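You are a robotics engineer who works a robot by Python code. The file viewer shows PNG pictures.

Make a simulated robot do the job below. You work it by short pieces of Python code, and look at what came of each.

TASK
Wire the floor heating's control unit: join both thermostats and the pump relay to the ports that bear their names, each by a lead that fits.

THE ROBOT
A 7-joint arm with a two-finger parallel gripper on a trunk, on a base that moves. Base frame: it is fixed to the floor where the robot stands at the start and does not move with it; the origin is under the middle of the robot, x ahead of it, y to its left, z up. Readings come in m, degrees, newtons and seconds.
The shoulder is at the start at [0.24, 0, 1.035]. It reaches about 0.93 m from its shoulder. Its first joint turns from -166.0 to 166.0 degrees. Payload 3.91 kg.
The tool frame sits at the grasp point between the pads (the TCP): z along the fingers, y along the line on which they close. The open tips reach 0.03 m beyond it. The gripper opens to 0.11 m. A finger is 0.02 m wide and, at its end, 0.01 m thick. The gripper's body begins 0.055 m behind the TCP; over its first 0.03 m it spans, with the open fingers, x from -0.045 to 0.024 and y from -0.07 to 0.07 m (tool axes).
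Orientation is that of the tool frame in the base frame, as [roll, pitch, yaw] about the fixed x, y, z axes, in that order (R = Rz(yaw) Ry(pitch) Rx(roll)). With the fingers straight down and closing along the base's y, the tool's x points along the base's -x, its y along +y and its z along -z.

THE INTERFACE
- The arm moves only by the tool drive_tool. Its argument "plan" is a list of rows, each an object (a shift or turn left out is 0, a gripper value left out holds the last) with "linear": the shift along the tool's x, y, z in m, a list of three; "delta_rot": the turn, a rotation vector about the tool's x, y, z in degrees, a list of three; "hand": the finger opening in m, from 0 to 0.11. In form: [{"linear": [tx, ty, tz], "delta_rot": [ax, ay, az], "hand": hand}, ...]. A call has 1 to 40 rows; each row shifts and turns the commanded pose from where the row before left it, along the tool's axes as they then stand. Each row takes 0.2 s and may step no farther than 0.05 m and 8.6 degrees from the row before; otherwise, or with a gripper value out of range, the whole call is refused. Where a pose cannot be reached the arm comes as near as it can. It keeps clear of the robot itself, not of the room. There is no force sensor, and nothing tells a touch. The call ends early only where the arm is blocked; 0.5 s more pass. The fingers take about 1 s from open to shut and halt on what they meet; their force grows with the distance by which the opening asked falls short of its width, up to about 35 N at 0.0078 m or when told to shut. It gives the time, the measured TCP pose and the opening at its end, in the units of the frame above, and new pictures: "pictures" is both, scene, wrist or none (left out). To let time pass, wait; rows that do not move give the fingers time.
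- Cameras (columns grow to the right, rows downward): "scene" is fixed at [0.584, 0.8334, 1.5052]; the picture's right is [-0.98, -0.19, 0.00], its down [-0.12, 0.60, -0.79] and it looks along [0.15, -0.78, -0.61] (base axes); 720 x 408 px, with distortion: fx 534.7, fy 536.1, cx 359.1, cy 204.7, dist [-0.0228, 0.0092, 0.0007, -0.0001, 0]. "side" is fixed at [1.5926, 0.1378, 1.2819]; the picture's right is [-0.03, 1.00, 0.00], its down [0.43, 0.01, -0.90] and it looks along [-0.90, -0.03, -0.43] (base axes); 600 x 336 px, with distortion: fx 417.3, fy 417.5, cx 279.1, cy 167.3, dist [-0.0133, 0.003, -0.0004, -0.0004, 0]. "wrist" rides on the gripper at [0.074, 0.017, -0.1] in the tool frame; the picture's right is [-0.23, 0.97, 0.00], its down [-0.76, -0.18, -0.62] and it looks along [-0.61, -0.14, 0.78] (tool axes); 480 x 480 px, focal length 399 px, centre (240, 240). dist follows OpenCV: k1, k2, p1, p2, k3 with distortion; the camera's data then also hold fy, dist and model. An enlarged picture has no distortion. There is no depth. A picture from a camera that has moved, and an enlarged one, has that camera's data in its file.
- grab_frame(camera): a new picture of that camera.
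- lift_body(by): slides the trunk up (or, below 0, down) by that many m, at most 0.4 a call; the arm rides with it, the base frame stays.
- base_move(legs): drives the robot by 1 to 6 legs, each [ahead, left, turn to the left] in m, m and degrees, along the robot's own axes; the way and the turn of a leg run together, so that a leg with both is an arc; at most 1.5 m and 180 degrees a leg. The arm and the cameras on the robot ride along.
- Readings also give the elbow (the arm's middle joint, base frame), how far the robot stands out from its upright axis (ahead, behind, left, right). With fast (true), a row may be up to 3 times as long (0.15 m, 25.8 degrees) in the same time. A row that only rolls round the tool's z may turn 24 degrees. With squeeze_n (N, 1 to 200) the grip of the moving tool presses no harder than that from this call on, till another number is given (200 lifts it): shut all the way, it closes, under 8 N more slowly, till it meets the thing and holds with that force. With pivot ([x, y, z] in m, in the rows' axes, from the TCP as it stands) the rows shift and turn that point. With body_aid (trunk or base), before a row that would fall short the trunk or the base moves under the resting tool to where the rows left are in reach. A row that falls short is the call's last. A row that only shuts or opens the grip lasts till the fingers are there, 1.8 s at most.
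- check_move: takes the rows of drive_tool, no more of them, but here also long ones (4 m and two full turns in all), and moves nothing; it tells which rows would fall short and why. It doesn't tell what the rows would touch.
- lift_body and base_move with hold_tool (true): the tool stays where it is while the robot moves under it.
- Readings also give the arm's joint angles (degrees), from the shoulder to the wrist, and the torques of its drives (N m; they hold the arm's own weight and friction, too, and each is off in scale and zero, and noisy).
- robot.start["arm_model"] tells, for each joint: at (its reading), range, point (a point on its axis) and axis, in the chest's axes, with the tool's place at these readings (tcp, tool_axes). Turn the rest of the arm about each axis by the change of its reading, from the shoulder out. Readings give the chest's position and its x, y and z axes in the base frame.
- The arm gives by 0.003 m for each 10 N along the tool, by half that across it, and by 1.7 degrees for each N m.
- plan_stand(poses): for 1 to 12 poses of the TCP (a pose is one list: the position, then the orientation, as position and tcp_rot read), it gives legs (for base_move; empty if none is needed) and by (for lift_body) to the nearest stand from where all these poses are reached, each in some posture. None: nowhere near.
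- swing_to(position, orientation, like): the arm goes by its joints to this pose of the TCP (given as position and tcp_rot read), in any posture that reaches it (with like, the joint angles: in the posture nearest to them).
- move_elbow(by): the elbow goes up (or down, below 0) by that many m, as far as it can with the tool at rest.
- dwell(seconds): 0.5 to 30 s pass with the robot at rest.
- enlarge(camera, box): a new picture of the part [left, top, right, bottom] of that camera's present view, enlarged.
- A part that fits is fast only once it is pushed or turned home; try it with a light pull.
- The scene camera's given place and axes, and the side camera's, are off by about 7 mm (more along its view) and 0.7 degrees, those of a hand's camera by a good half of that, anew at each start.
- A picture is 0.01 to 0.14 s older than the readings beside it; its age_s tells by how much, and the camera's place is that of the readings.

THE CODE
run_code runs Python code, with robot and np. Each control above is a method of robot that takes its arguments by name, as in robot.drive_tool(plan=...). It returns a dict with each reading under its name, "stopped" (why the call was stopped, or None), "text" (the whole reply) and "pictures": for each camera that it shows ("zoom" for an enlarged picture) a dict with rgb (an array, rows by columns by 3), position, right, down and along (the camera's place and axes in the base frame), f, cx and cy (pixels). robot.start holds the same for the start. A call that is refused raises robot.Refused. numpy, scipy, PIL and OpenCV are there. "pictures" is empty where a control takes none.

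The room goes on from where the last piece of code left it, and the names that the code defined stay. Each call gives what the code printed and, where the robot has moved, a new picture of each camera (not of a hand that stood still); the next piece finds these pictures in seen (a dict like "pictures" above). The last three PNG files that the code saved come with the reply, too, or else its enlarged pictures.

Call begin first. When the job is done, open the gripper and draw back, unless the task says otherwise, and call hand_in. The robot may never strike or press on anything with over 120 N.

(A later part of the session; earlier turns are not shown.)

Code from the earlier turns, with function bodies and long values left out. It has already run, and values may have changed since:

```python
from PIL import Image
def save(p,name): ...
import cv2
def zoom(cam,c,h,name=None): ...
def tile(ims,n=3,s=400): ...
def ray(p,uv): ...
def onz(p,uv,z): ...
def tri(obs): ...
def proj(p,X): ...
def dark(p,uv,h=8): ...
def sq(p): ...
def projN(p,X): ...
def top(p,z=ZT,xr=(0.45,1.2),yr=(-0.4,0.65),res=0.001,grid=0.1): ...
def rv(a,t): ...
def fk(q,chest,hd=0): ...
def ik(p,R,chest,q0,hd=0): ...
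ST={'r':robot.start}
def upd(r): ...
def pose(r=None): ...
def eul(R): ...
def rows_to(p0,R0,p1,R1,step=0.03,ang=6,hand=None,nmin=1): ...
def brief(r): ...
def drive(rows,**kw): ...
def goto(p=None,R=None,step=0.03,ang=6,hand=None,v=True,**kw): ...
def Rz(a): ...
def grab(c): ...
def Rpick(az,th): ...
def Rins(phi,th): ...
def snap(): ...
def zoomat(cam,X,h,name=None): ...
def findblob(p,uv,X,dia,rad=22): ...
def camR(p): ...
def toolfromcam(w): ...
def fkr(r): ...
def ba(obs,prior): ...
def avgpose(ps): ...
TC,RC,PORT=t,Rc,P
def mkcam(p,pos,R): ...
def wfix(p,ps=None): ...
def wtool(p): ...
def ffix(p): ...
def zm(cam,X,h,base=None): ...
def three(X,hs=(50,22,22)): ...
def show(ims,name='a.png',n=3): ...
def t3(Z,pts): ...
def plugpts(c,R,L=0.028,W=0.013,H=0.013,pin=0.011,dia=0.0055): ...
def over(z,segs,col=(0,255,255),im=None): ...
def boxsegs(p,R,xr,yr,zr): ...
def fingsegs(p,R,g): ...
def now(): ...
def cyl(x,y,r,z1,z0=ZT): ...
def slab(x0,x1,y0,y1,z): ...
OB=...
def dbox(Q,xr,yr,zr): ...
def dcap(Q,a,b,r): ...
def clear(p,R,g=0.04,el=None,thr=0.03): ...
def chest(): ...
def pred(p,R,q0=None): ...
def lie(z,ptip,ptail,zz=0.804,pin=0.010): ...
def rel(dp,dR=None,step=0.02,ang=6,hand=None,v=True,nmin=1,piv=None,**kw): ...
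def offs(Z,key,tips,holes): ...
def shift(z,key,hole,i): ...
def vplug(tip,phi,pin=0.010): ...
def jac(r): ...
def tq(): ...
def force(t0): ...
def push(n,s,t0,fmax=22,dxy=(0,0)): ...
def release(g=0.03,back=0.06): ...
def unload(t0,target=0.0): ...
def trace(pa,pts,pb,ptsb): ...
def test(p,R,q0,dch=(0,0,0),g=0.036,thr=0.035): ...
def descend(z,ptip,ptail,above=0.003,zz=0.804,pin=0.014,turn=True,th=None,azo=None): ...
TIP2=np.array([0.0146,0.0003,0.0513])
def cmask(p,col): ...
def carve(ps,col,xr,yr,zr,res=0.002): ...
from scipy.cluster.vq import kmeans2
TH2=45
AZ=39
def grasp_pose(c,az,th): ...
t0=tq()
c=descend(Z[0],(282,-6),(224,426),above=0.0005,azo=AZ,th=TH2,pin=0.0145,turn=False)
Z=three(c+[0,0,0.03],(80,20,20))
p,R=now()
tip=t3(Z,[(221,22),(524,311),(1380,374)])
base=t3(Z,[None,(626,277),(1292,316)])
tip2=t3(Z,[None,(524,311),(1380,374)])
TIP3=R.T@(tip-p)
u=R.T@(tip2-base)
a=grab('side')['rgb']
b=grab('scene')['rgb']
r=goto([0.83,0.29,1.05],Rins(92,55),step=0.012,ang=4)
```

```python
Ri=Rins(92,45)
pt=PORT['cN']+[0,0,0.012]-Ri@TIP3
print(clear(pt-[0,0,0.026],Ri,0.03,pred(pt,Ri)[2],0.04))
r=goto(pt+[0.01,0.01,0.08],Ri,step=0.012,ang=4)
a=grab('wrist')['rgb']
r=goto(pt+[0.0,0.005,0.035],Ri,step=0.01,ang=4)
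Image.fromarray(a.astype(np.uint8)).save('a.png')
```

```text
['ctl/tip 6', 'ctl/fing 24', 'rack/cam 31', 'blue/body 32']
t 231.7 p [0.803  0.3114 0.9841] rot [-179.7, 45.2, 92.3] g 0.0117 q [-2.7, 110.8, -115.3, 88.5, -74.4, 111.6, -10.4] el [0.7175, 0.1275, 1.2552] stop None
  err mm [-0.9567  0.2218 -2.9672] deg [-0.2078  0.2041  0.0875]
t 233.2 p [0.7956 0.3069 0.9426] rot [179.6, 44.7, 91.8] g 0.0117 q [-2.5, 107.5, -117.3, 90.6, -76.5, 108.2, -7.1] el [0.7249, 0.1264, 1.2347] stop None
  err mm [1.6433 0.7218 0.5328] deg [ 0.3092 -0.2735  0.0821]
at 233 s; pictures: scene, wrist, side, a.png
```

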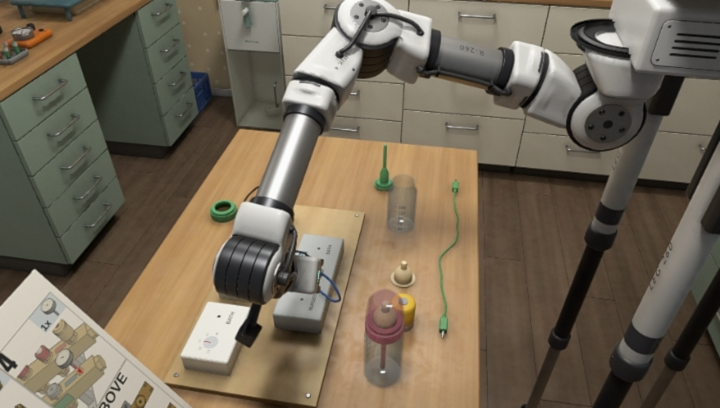

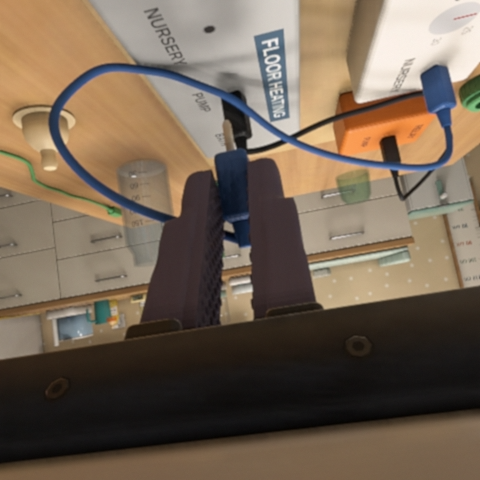

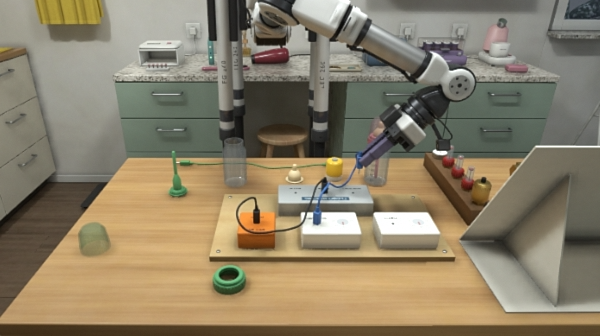

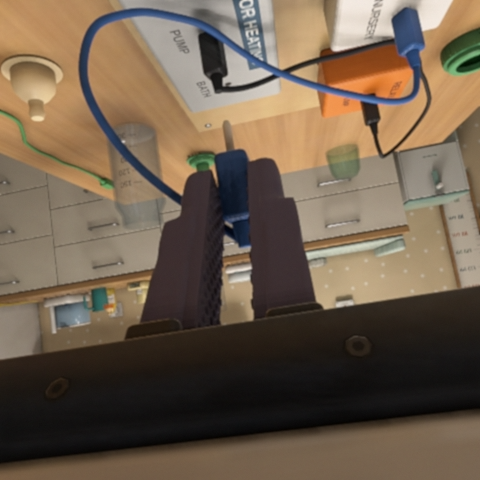

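```python
w=wfix(grab('wrist'));zb=zm('side',[0.8,0.26,0.88],35);za=zm('scene',[0.78,0.26,0.88],35)
def cmask(p,col,smin=100,vmin=45):
    h=cv2.cvtColor(np.asarray(p['rgb']).astype(np.uint8),cv2.COLOR_RGB2HSV).astype(int)
    lo,hi={'blue':(104,120),'green':(50,80)}[col];return (h[...,0]>=lo)&(h[...,0]<=hi)&(h[...,1]>smin)&(h[...,2]>vmin)
B=carve([w,zb],'blue',(0.68,0.93),(0.17,0.34),(0.846,0.95),0.0015)
cs,_=kmeans2(B,24,minit='++',seed=1);print(cs[np.argsort(cs[:,0])]);print(PORT['cN'])
show([w,za,zb])
```

```text
[[0.7328 0.2911 0.8779]
 [0.7415 0.2908 0.907 ]
 [0.7532 0.2671 0.8511]
 [0.7584 0.288  0.9218]
 [0.776  0.2522 0.8525]
 [0.7955 0.2808 0.9306]
 [0.7959 0.2822 0.9387]
 [0.7964 0.2397 0.8612]
 [0.7966 0.2845 0.9118]
 [0.7967 0.2775 0.9074]
 [0.7977 0.2585 0.871 ]
 [0.7991 0.2117 0.8517]
 [0.8098 0.2188 0.8668]
 [0.8201 0.2632 0.8963]
 [0.8241 0.2196 0.8816]
 [0.8512 0.2162 0.8973]
 [0.8523 0.2584 0.9134]
 [0.8765 0.2142 0.9066]
 [0.88   0.2498 0.9183]
 [0.8933 0.2296 0.91  ]
 [0.8989 0.2044 0.9083]
 [0.9139 0.1941 0.8675]
 [0.917  0.1933 0.8898]
 [0.9197 0.1907 0.8728]]
[0.7952 0.2755 0.8459]
at 233 s; pictures: a.png
```

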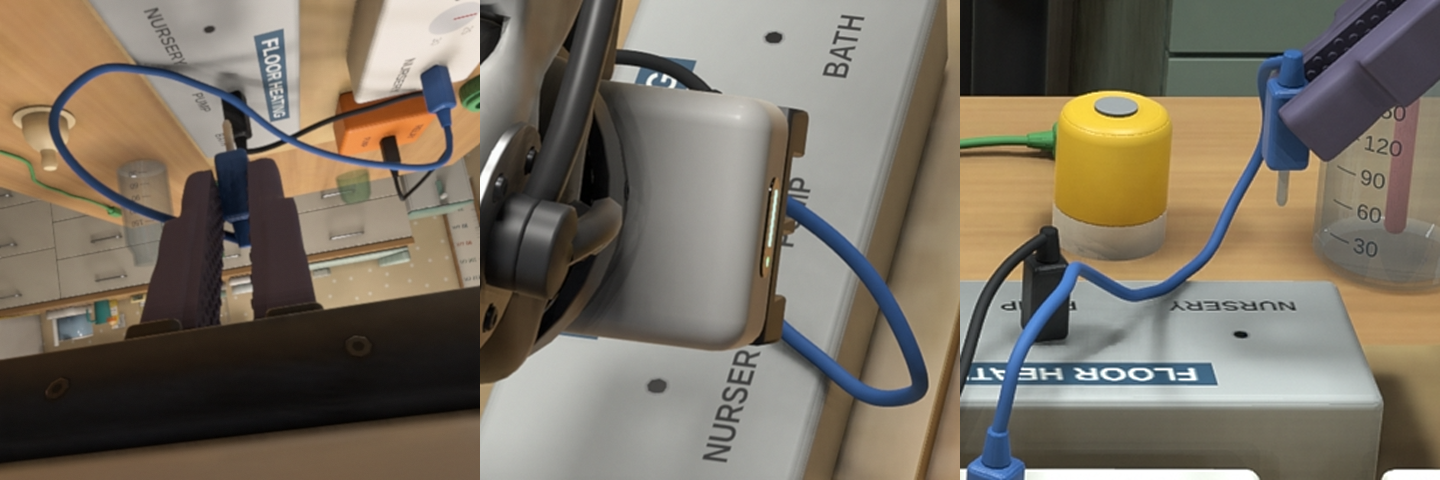

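```python
r=goto(pt,Ri,step=0.008)
Z=three(PORT['cN']+[0,0,0.014],(60,20,18));show(Z)
```

```text
t 234.6 p [0.7931 0.3008 0.9079] rot [-179.7, 45.3, 92.2] g 0.0117 q [-3.1, 104.3, -119.7, 90.2, -78.5, 106.4, -6.1] el [0.7309, 0.1306, 1.217] stop None
  err mm [-0.8567 -0.3782  0.8328] deg [-0.3076  0.2004 -0.0127]
at 235 s; pictures: scene, wrist, side, a.png
```

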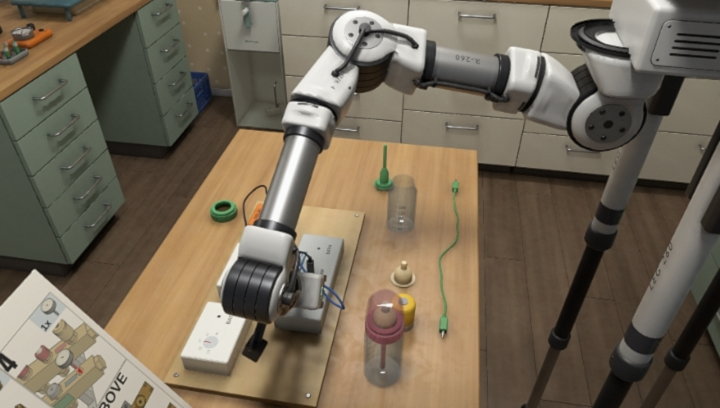

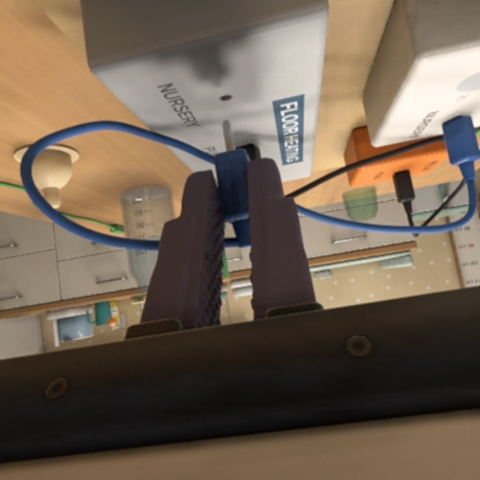

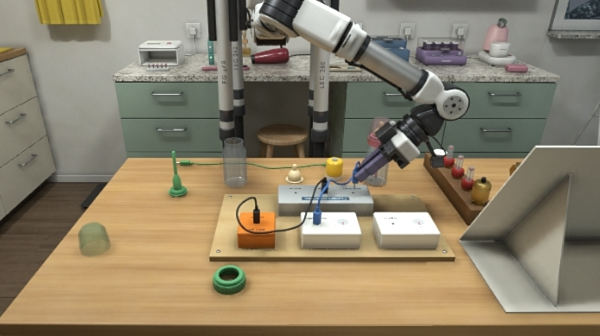

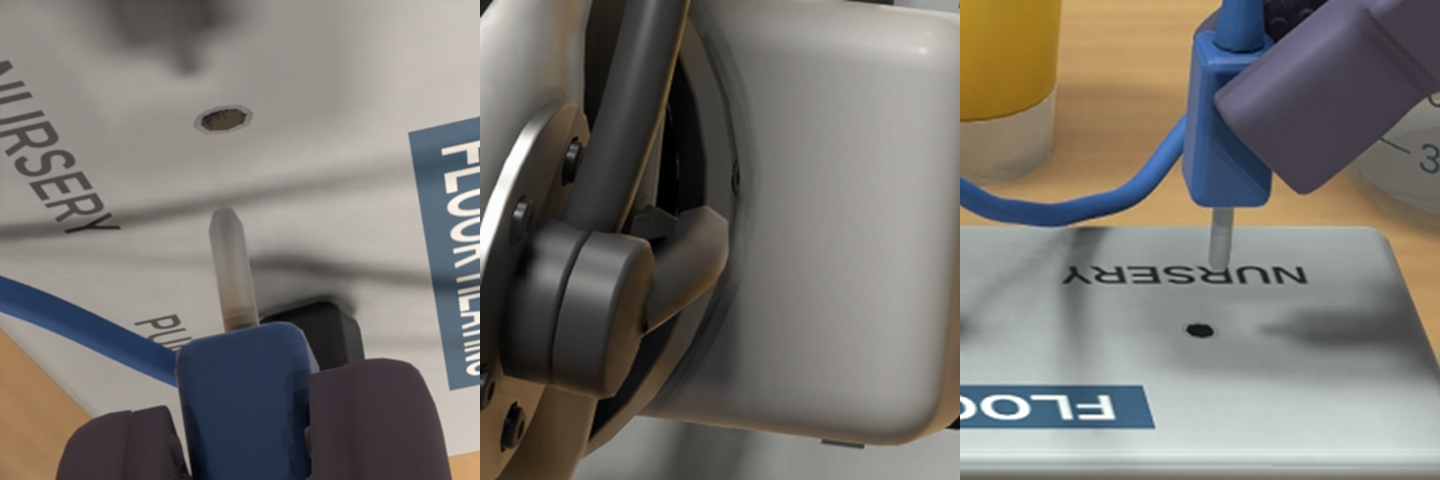

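```python
H=[(223.5,119.5),None,(1200,330.5)]
d=offs(Z,'cN',[(223,209),None,(1218.5,268)],H)
ims=[over(shift(Z[i],'cN',H[i],i),vplug(PORT['cN']+d,92,0.0147)) for i in (0,2)]
rel([-d[0],-d[1],0.002-d[2]],step=0.005)
Z=three(PORT['cN']+[0,0,0.006],(40,14,12));show([Z[0],Z[2]]+ims,n=2)
```

```text
tip-hole mm [-1.4034  2.4323 10.4724] res [-0.0815  0.2397  0.0798  0.2539]
t 235.5 p [0.7946 0.2986 0.8992] rot [-179.7, 45.3, 92.3] g 0.0117 q [-3.0, 103.5, -120.2, 90.0, -79.2, 105.8, -6.2] el [0.7325, 0.1291, 1.2103] stop None
at 235 s; pictures: scene, wrist, side, a.png
```

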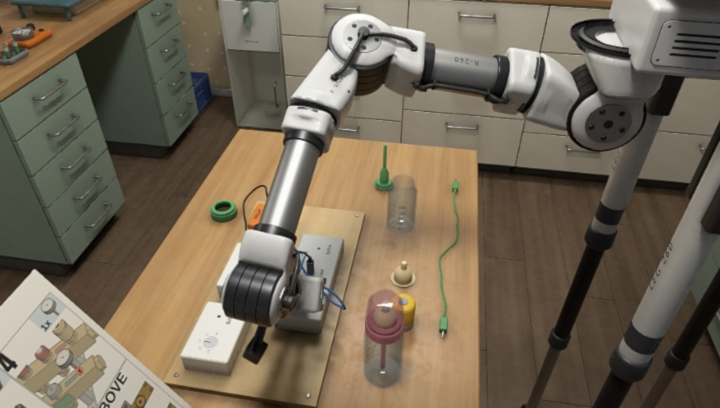

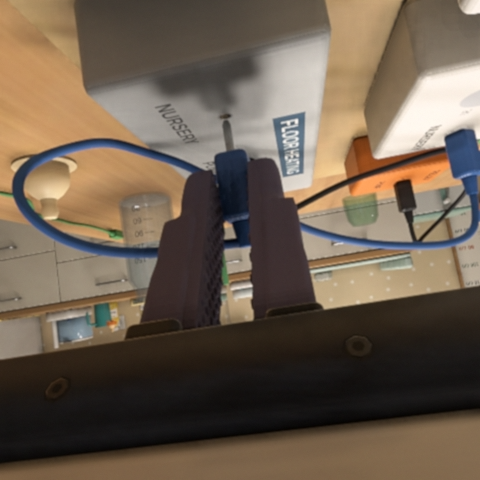

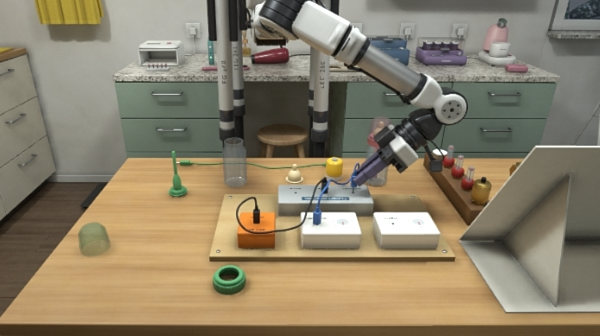

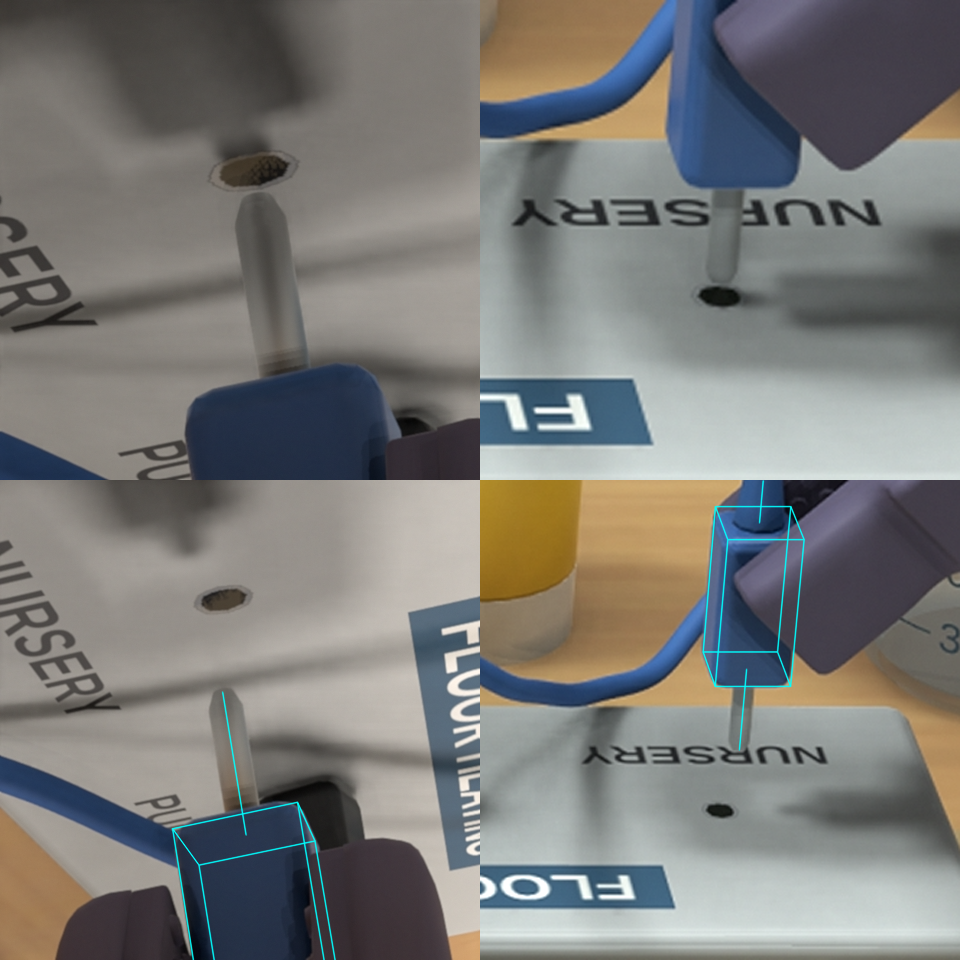

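```python
H=[(254,172),None,(719+480,296)]
d=offs(Z,'cN',[(258,195),None,(721+480,281)],H)
t0=tq()
push(1,0.003,t0,dxy=(-d[0],-d[1]))
push(2,0.003,t0,fmax=9)
Z=three(PORT['cN']+[0,0,0.006],(40,14,12));show([Z[0],Z[2]],n=2)
```

```text
tip-hole mm [-0.0173  0.1131  1.7296] res [-0.0306  0.0875  0.0282  0.0913]
[0.7932 0.2975 0.8953] [-179.7, 45.3, 92.3] 0.0117 F [-0.9 -1.2  1.9] None
[0.7939 0.2989 0.894 ] [-179.7, 45.3, 92.3] 0.0117 F [-0.   1.   3.6] None
[0.7947 0.2978 0.8911] [-179.7, 45.3, 92.3] 0.0117 F [-0.6  1.4  3.1] None
at 238 s; pictures: scene, wrist, side, a.png
```

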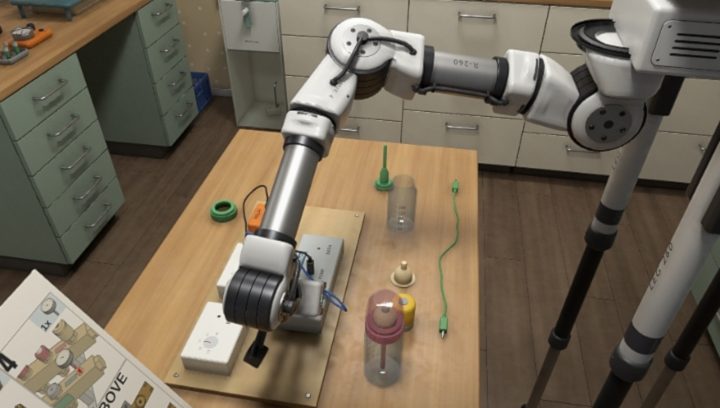

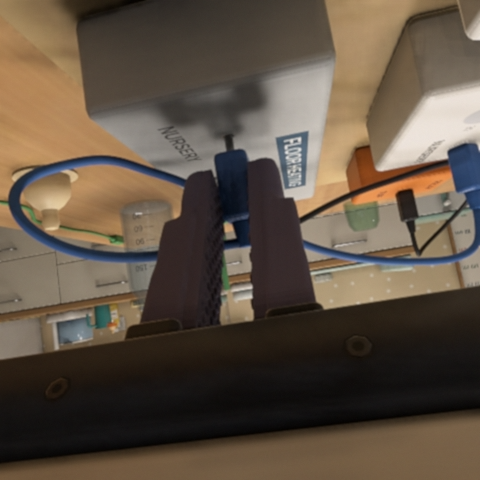

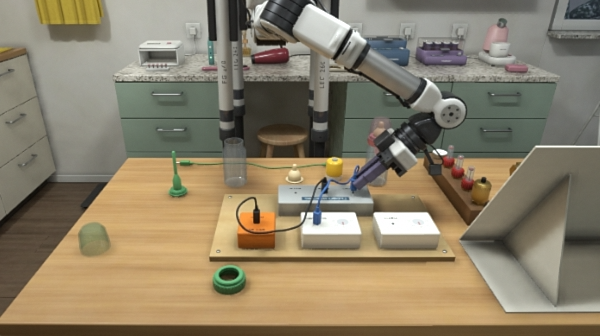

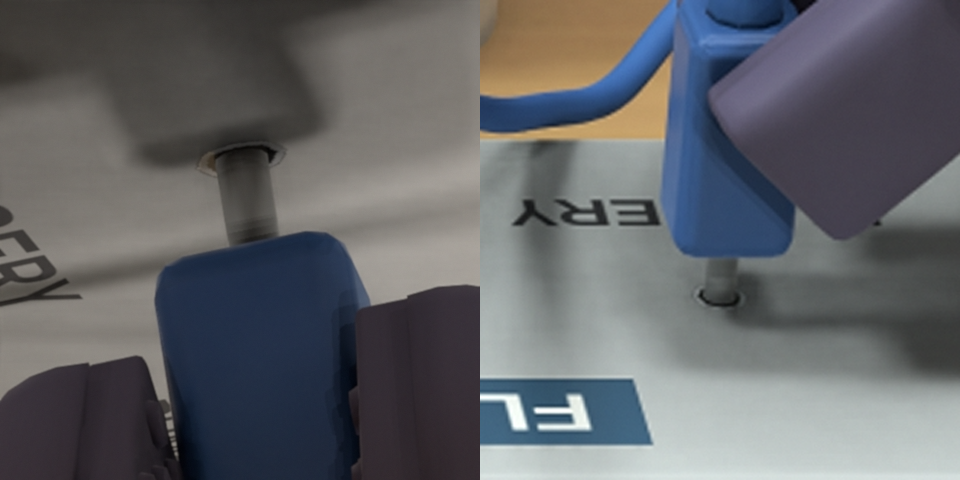

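```python
push(11,0.002,t0,fmax=20)
ims=[zm('side',PORT['cN']+[0,0,0.006],12)]
unload(t0,-3.5)
ims.append(zm('side',PORT['cN']+[0,0,0.006],12))
ims.append(over(shift(ims[-1],'cN',H[2],2),vplug(PORT['cN']-[0,0,0.010],92)));show(ims)
```

```text
[0.7942 0.2987 0.8883] [-179.5, 45.6, 92.2] 0.0117 F [-3.5 -1.9  7.6] None
[0.794  0.2987 0.8878] [-179.7, 45.6, 92.2] 0.0117 F [-0.5 -1.   7.6] None
[0.7932 0.2979 0.8881] [-179.8, 45.6, 92.2] 0.0117 F [-1.1  0.6 12.1] None
[0.7939 0.2991 0.8878] [-179.9, 45.9, 92.1] 0.0117 F [-0.8  0.6 14.7] None
[0.7938 0.2997 0.8836] [-179.5, 45.8, 92.3] 0.0117 F [-3.  -1.9 11.4] None
[0.7937 0.2996 0.8832] [-179.6, 45.8, 92.2] 0.0117 F [-0.6  0.7 14.2] None
[0.7937 0.2997 0.8831] [-179.7, 45.9, 92.0] 0.0117 F [-0.  -0.1 19.9] None
[0.793  0.2991 0.8831] [-179.9, 46.0, 92.1] 0.0117 F [-1.4 -1.5 26.6] None
[0.793  0.2991 0.8831] [-179.9, 46.0, 92.2] 0.0117 F [-0.2 -2.4 16.1] None
[0.7931 0.299  0.8832] [-179.7, 45.8, 92.2] 0.0117 F [-2.5 -0.4 10.6] None
[0.7931 0.2988 0.8833] [-179.6, 45.6, 92.2] 0.0117 F [ 0.2 -0.1  3. ] None
[0.7931 0.2986 0.8834] [-179.7, 45.2, 92.3] 0.0117 F [ 0.6  0.  -3.2] None
at 245 s; pictures: scene, wrist, side, a.png
```

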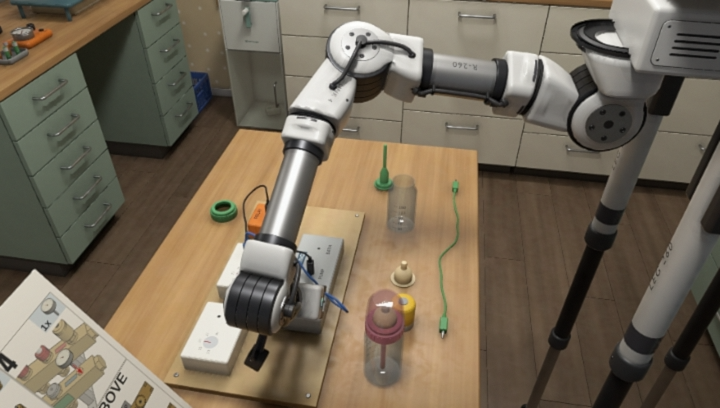

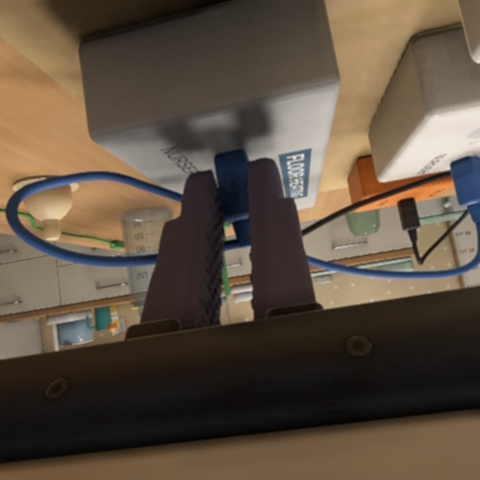

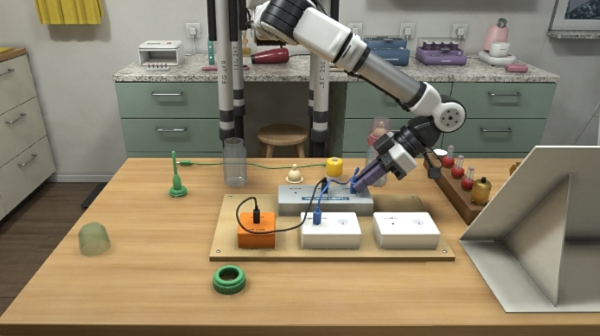

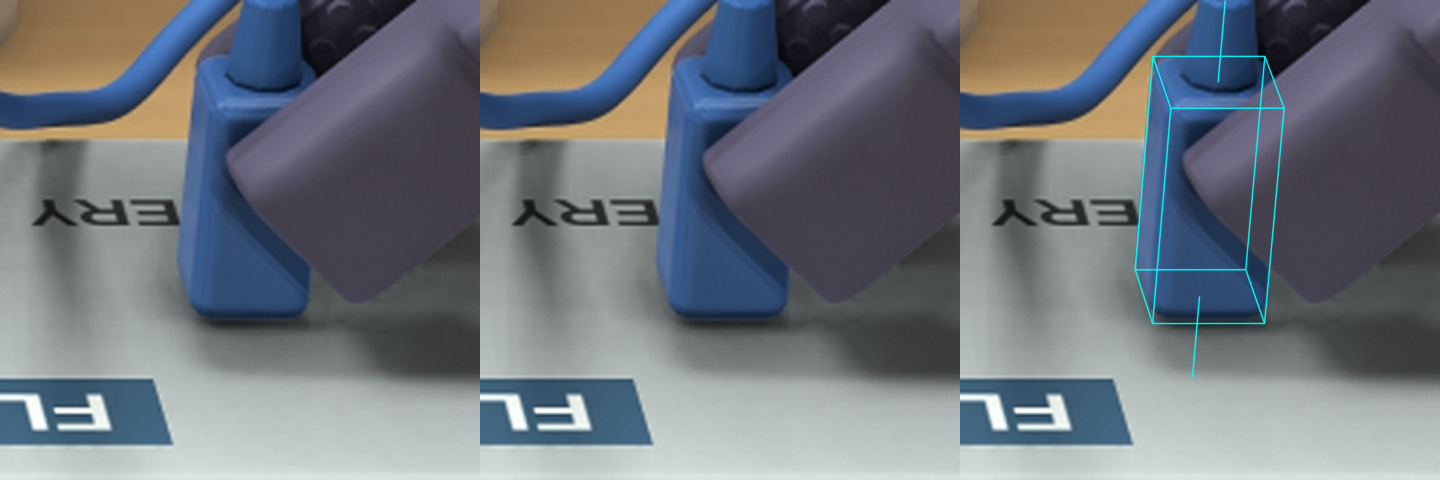

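```python
push(1,0.0012,t0)
release(0.026,0.035)
r=rel([0,-0.01,0.11],step=0.02)
r=goto([0.78,0.24,1.09],Rpick(90,0),step=0.02,hand=0.09)
r=goto([0.76,0.15,1.10],Rpick(90,15),step=0.02)
za=ffix(robot.enlarge(camera='scene',box=[200,160,480,350])['pictures']['zoom']);zb=ffix(robot.enlarge(camera='side',box=[160,140,420,270])['pictures']['zoom']);save(za,'a.png');save(zb,'b.png')
```

```text
[0.7953 0.298  0.8818] [-179.6, 45.2, 92.2] 0.0117 F [-0.3 -0.3 -2.3] None
t 247.2 p [0.7934 0.3237 0.9069] rot [-179.6, 45.1, 92.4] g 0.0256 q [-6.1, 103.2, -119.4, 86.3, -78.2, 107.3, -6.7] el [0.7301, 0.1466, 1.2077] stop None
t 248.9 p [0.7912 0.3132 1.0184] rot [-179.8, 45.1, 92.2] g 0.0256 q [-3.0, 115.3, -115.5, 90.1, -70.1, 111.5, -10.4] el [0.7088, 0.1302, 1.2888] stop None
t 250.9 p [0.7819 0.24   1.092 ] rot [179.9, 0.0, 89.9] g 0.0896 q [38.0, 108.2, -78.6, 112.3, -69.1, 93.1, -13.1] el [0.668, -0.1014, 1.2637] stop None
  err mm [1.9 0.  2. ] deg [-0.0001 -0.1    -0.1   ]
t 252.4 p [0.7598 0.1492 1.0988] rot [180.0, -14.9, 89.8] g 0.0896 q [59.3, 97.9, -69.6, 121.9, -66.2, 89.2, -23.2] el [0.5863, -0.2075, 1.2082] stop None
  err mm [-0.2 -0.8 -1.2] deg [-0.1     0.0002 -0.2   ]
at 252 s; pictures: scene, wrist, side, a.png, b.png
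```

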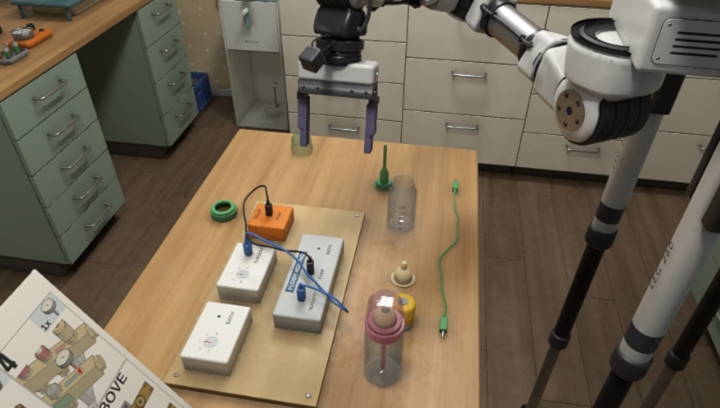

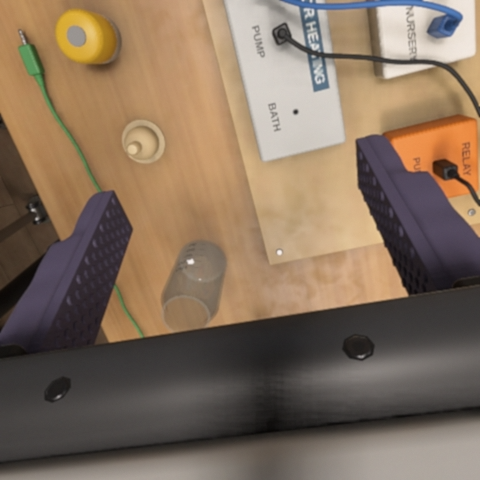

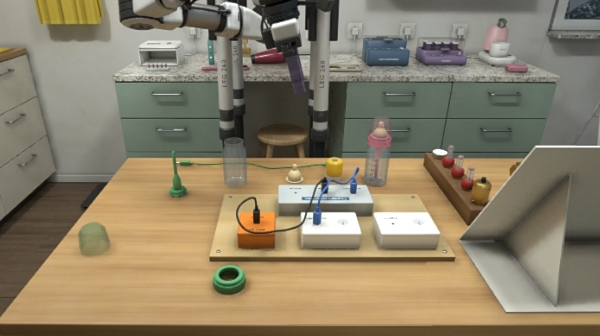

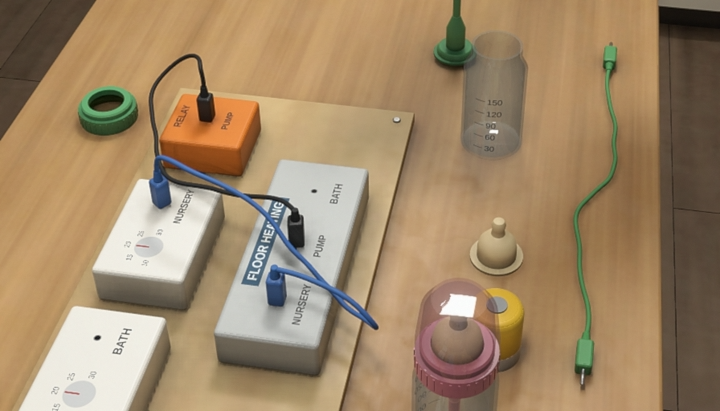

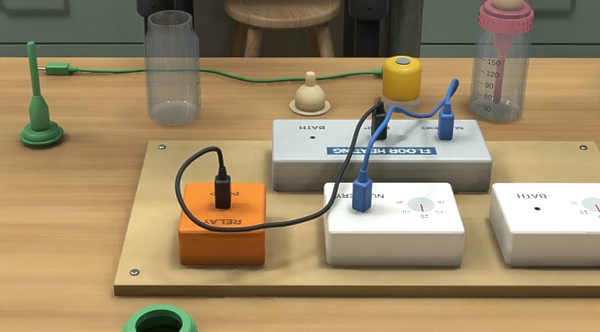

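```python
w=wfix(grab('wrist'))
B=carve([za,zb,],'blue',(0.68,0.94),(0.17,0.34),(0.83,0.95),0.002)
B=B[(B[:,2]>0.846)|(B[:,0]<0.755)];OB['blue']=B;OB['plug_cN']=cyl(*PORT['cN'][:2],0.008,0.885,0.846)
cs,_=kmeans2(B,14,minit='++',seed=1);print(cs[np.argsort(cs[:,0])])
cG,azG=lie(ffix(za),(582,390),(586,332),pin=0.0145)
ch0=np.array(ST['r']['chest position'])
for dx in (-0.10,-0.16):
  for a in (azG,azG-12):
    print(dx,round(a),end=' ');test(*grasp_pose(cG,a,50),[60,90,-90,130,-90,60,0],(dx,-0.02,0),thr=0.04)
for ph in (150,165,180,195):
    R=Rins(ph,50);print(ph,end=' ');test(PORT['cB']-[0,0,0.014]-R@TIP2,R,[40,100,-100,110,-110,90,-80],(-0.1,-0.02,0),0.026,0.04)
for ph in (0,45,70,90,110,130,150):
    R=Rins(ph,50);print(ph,end=' ');test(PORT['tB']-[0,0,0.014]-R@TIP2,R,[0,100,-100,70,-90,100,60-ph],(0,0.06,0),0.026,0.04)
```

```text
[[0.73   0.2887 0.8634]
 [0.7355 0.2718 0.8434]
 [0.7596 0.2845 0.882 ]
 [0.7783 0.2537 0.8609]
 [0.7915 0.2748 0.8726]
 [0.7963 0.2755 0.8559]
 [0.8184 0.2151 0.871 ]
 [0.8531 0.2148 0.898 ]
 [0.8835 0.2594 0.9269]
 [0.8902 0.205  0.904 ]
 [0.8904 0.2336 0.92  ]
 [0.9161 0.1928 0.8634]
 [0.9176 0.1917 0.8762]
 [0.9193 0.1894 0.8542]]
len 0.056584946884824565 c [0.5613 0.2495 0.804 ] az 91.1387054408783
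-0.1 91 [  72.   72. -119.  135.  -97.   39.  -36.] 0.0 [ 0.4112 -0.2516  1.0157] ['table/tip 1', 'teat/body 6', 'yellow/fing 15', 'table/fing 18', 'yellow/tip 19', 'teat/motor 24', 'yellow/body 26', 'table/motor 28', 'table/body 36', 'teat/fing 38']
-0.1 79 [  76.   70. -123.  140. -118.   37.  -13.] 0.0 [ 0.3861 -0.2558  1.0034] ['table/tip 1', 'teat/body 9', 'table/fing 18', 'yellow/tip 18', 'yellow/fing 20', 'table/motor 28', 'table/body 36', 'yellow/body 37']
-0.16 91 [  68.   68. -111.  125.  -89.   45.  -43.] 0.0 [ 0.3719 -0.2328  0.9964] ['table/tip 1', 'teat/body 6', 'yellow/fing 15', 'table/fing 18', 'yellow/tip 19', 'teat/motor 24', 'yellow/body 26', 'table/motor 28', 'table/body 36', 'teat/fing 38']
-0.16 79 [  69.   71. -117.  131. -107.   35.  -19.] 0.0 [ 0.3662 -0.2447  1.0155] ['table/tip 1', 'teat/body 9', 'table/fing 18', 'yellow/tip 18', 'yellow/fing 20', 'table/motor 28', 'table/body 36', 'yellow/body 37']
150 [  33.   93. -109.  117. -132.   91.  -60.] 0.0 [ 0.5995 -0.1084  1.1522] ['ctl/tip 4', 'plug_cP/fing 15', 'black/fing 21', 'plug_cP/tip 22', 'ctl/fing 24', 'plug_cP/body 28', 'black/tip 28', 'blue/tip 30', 'plug_cN/body 30', 'yellow/cam 31', 'blue/fing 32', 'blue/body 33', 'black/body 37']
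165 [  39.   94. -110.  122. -138.   81.  -71.] 0.0 [ 0.5789 -0.1429  1.1566] ['ctl/tip 4', 'plug_cP/fing 22', 'ctl/fing 24', 'plug_cP/tip 28', 'black/fing 28', 'yellow/cam 28', 'blue/tip 32', 'black/tip 34', 'plug_cP/body 37', 'blue/fing 38']
180 [  46.   94. -110.  125. -141.   69.  -85.] 0.0 [ 0.5532 -0.1765  1.1594] ['ctl/tip 5', 'ctl/fing 24', 'plug_cP/fing 26', 'plug_cP/tip 30', 'black/fing 32', 'blue/tip 33', 'black/tip 37']
195 [  52.   95. -111.  126. -141.   56. -100.] 0.0 [ 0.5267 -0.2039  1.1637] ['ctl/tip 4', 'ctl/fing 24', 'plug_cP/tip 30', 'plug_cP/fing 32', 'blue/tip 35', 'black/fing 38', 'black/tip 39']
0 [ -12.   87. -145.   14.  -22.  113.   21.] 1.3 [0.7251 0.2326 1.0994] ['tB/tip 4', 'tB/fing 25', 'board/tip 40']
45 [ -19.   89. -139.   20.  -52.  113.  -13.] 0.01 [0.7119 0.2761 1.1126] ['easel/wrist -19', 'easel/fore -14', 'tB/tip 4', 'tB/fing 24', 'easel/body 32', 'easel/cam 39', 'board/tip 40']
70 [  -8.   89. -110.   47.  -89.  113.  -18.] 0.0 [0.7305 0.221  1.1252] ['easel/cam 0', 'easel/wrist 1', 'tB/tip 4', 'easel/fore 9', 'tB/fing 24', 'board/tip 40']
90 [  -4.   92. -112.   64.  -94.  108.  -25.] 0.0 [0.7363 0.1942 1.1465] ['easel/cam 0', 'tB/tip 4', 'tB/fing 25', 'easel/body 27', 'easel/wrist 32', 'board/tip 40']
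110 [   1.   95. -114.   79. -102.  101.  -33.] 0.0 [0.739  0.1653 1.1661] ['rack/cam 2', 'tB/tip 4', 'tB/fing 24', 'easel/body 35', 'board/tip 40']
130 [   7.   96. -113.   92. -112.   96.  -43.] 0.0 [0.7394 0.1269 1.1727] ['tB/tip 4', 'rack/cam 4', 'tB/fing 24', 'board/tip 40']
150 [  15.   95. -111.  104. -124.   90.  -55.] 0.0 [0.7348 0.0785 1.1679] ['tB/tip 4', 'tB/fing 24', 'blue/body 30', 'plug_cN/body 36', 'rack/cam 38', 'board/tip 40']
at 252 s; pictures: none, as the robot has not moved
```

```python
r=upd(robot.base_move(legs=[[-0.13,-0.02,0]]));brief(r);print(r['robot x, y, heading'],r['chest position'])
ch0=np.array(ST['r']['chest position'])
cG=np.array([0.5613,0.247,0.804]);AZ=73;TH3=48
pg,Rg=grasp_pose(cG,AZ,TH3);test(pg,Rg,ST['r']['joint angles'],thr=0.04)
r=goto([0.56,0.21,1.04],Rpick(AZ,30),step=0.02,hand=0.034);print(clear(*pose(),0.04,r['elbow'],0.06))
r=goto(pg+[0,0,0.10],Rg,step=0.02,ang=5);print(clear(*pose(),0.04,r['elbow'],0.06))
r=goto(pg+[0,0,0.035],Rg,step=0.012);print(clear(*pose(),0.04,r['elbow'],0.06))
Z=three(cG,(70,30,30));show(Z)
```

```text
t 254.0 p [0.6269 0.129  1.0993] rot [179.9, -14.8, 90.0] g 0.0896 q [59.3, 97.9, -69.5, 121.9, -66.2, 89.2, -23.2] el [0.456, -0.2255, 1.2076] stop None
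[0.0086, 0.0609, 0.1] [0.1445, 0.0588, 1.1466]
[  81.   58. -118.  138. -122.   50.  -13.] 0.0 [ 0.3239 -0.2278  0.9406] ['table/tip 1', 'teat/body 16', 'yellow/tip 18', 'table/fing 19', 'yellow/fing 25', 'table/motor 31', 'table/body 38']
t 255.7 p [0.56   0.2101 1.0398] rot [-180.0, -30.2, 73.3] g 0.0342 q [61.0, 92.0, -76.1, 142.5, -82.7, 67.1, 10.1] el [0.4489, -0.2342, 1.1657] stop None
  err mm [ 0.   0.1 -0.2] deg [ 0.1914 -0.058   0.3   ]
[]
t 257.3 p [0.5545 0.2267 0.9284] rot [-179.7, -48.0, 72.7] g 0.0342 q [72.2, 74.1, -102.9, 146.1, -111.3, 48.3, 2.7] el [0.3858, -0.2579, 1.0407] stop None
  err mm [-0.6016 -0.026   0.7909] deg [ 0.0592  0.1918 -0.0771]
['yellow/tip 51']
t 259.5 p [0.555  0.2267 0.8618] rot [-179.6, -47.9, 72.6] g 0.0342 q [73.8, 69.8, -114.3, 141.4, -119.7, 43.8, -1.7] el [0.368, -0.2513, 1.0046] stop None
  err mm [-0.1016 -0.026  -0.8091] deg [-0.0163  0.2855 -0.103 ]
['yellow/tip 18', 'yellow/fing 26', 'table/tip 35', 'teat/body 36', 'table/fing 53']
at 260 s; pictures: scene, wrist, side, a.png
```

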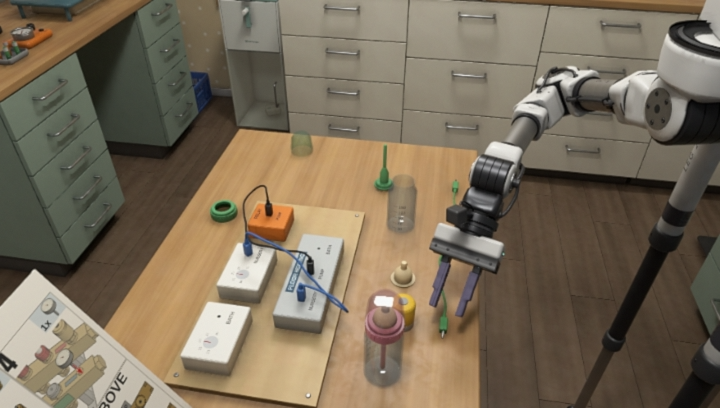

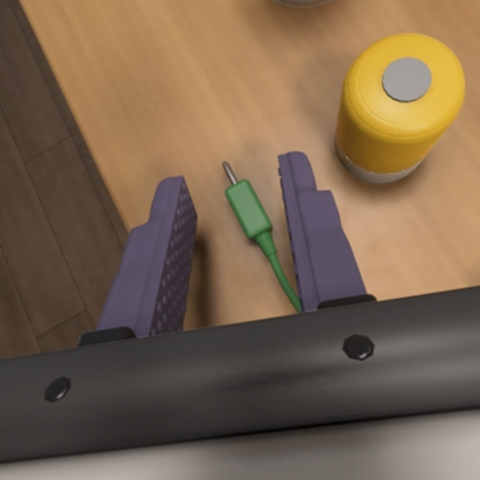

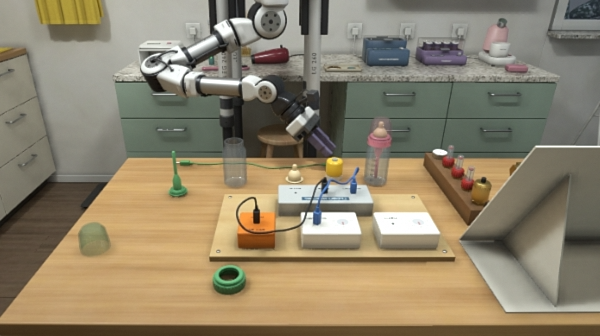

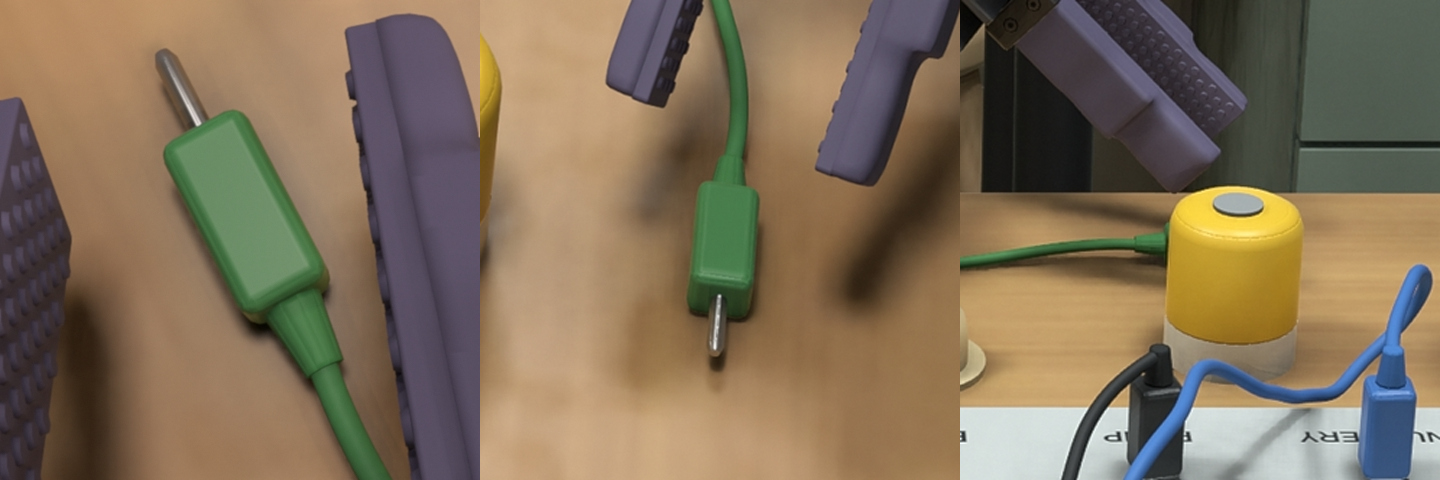

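```python
tip=t3(Z,[(162,49),(716,354),None]);tail=t3(Z,[(325,370),(731,156),(1136,245)])
t0=tq()
c=descend(Z[0],(162,49),(325,370),above=0.005,azo=AZ,th=TH3,pin=0.0145)
print(force(t0),clear(*pose(),0.034,ST['r']['elbow'],0.03))
Z=three(c,(70,20,20));show(Z[:2]+[zm('side',[0.6,0.16,0.84],30)])
```

```text
[0.5622 0.2769 0.8054] [1.2891 1.2891]
[0.5627 0.2251 0.8047] [1.0057 1.4733 0.8595]
len 0.051538387323494354 c [0.5634 0.2494 0.804 ] az 89.94406232611993
d [ 0.0006  0.0017 -0.0297] dR [ 0.1203 -0.2651  0.1166]
t 260.9 p [0.557  0.2286 0.8327] rot [179.6, -48.2, 73.2] g 0.0342 q [74.4, 67.7, -118.9, 138.7, -123.4, 41.3, -3.7] el [0.363, -0.246, 0.9922] stop None
left [ 0.0006 -0.0001 -0.005 ]
[ 1.6861  0.2161 -1.0539] ['table/tip 6', 'teat/body 15', 'yellow/tip 17', 'yellow/fing 23', 'table/fing 24']
at 261 s; pictures: scene, wrist, side, a.png
```

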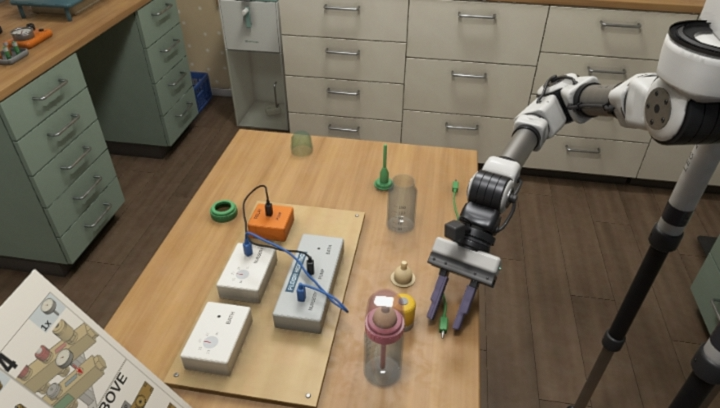

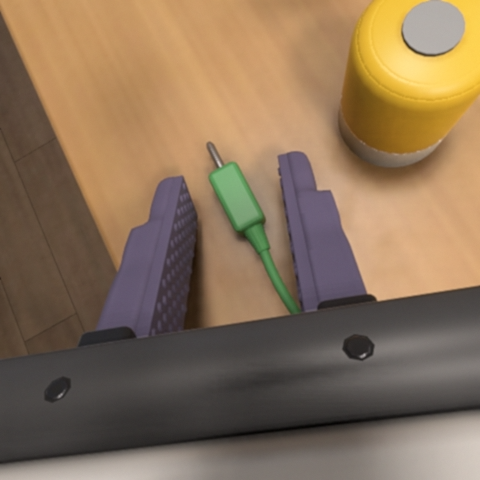

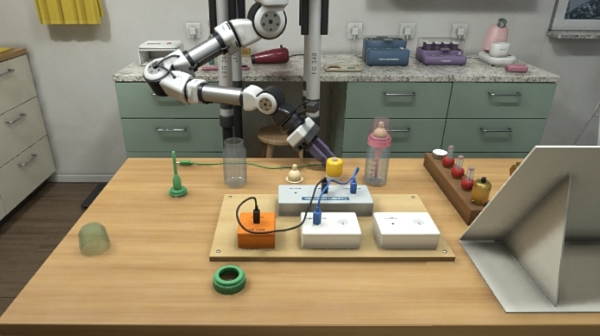

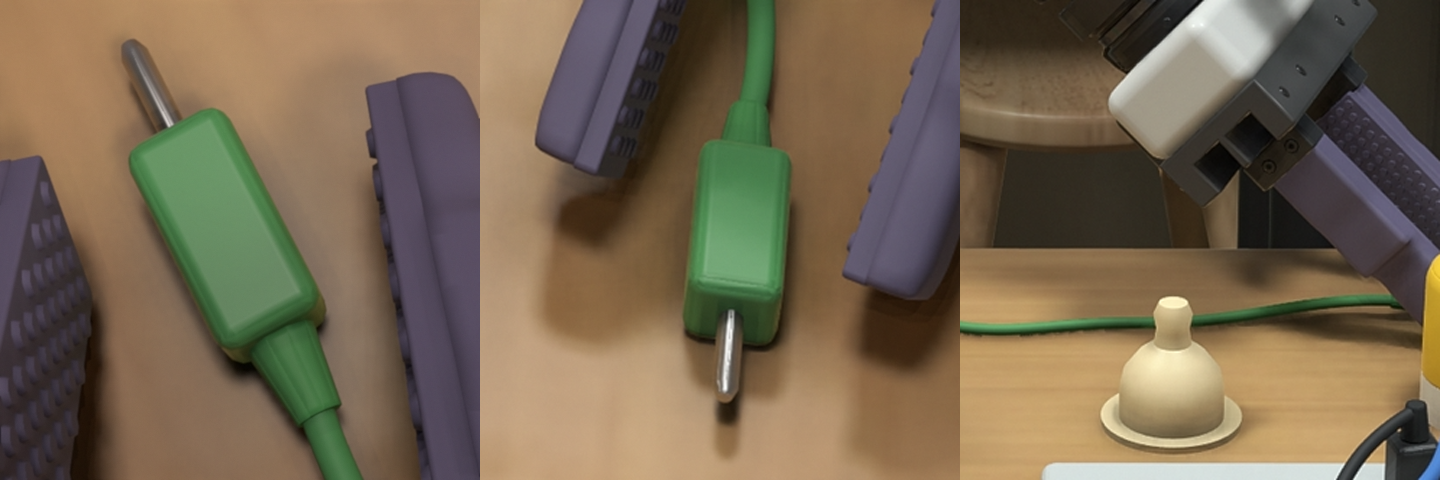

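```python
c=descend(Z[0],(129,39),(319,416),above=0.0003,azo=AZ,th=TH3,pin=0.0145,turn=False)
r=drive([{'hand':0.024},{},{'hand':0.018},{},{'hand':0.014},{},{'hand':0.0},{},{}]);brief(r)
rel([0,0,0.03],step=0.01);rel([0,-0.01,0.06],step=0.015)
p,R=now();Z=three(p+R@[0.008,0,0.043],(80,20,20));show(Z)
```

```text
len 0.05143464288274536 c [0.5622 0.2504 0.804 ] az 89.90135807503026
d [-0.0003  0.0002 -0.0047] dR [-0.0607  0.3246  0.15  ]
t 261.5 p [0.5544 0.2287 0.8274] rot [179.5, -48.0, 73.2] g 0.0342 q [74.6, 67.4, -119.6, 138.3, -124.0, 41.0, -3.9] el [0.3613, -0.2465, 0.9911] stop None
left [0.0011 0.0005 0.0001]
t 264.2 p [0.5545 0.2287 0.8276] rot [179.5, -48.3, 73.2] g 0.0118 q [74.6, 67.4, -119.6, 138.4, -124.0, 41.0, -4.0] el [0.3613, -0.2465, 0.9911] stop None
t 265.4 p [0.5553 0.2289 0.8597] rot [179.6, -48.0, 73.3] g 0.0118 q [74.0, 69.3, -115.0, 141.3, -120.9, 43.5, -1.8] el [0.3689, -0.2512, 1.0041] stop None
t 266.8 p [0.5547 0.219  0.9182] rot [179.6, -48.0, 73.2] g 0.0118 q [74.1, 74.2, -105.4, 145.7, -111.9, 46.5, 0.2] el [0.3719, -0.2611, 1.0393] stop None
at 267 s; pictures: scene, wrist, side, a.png
```

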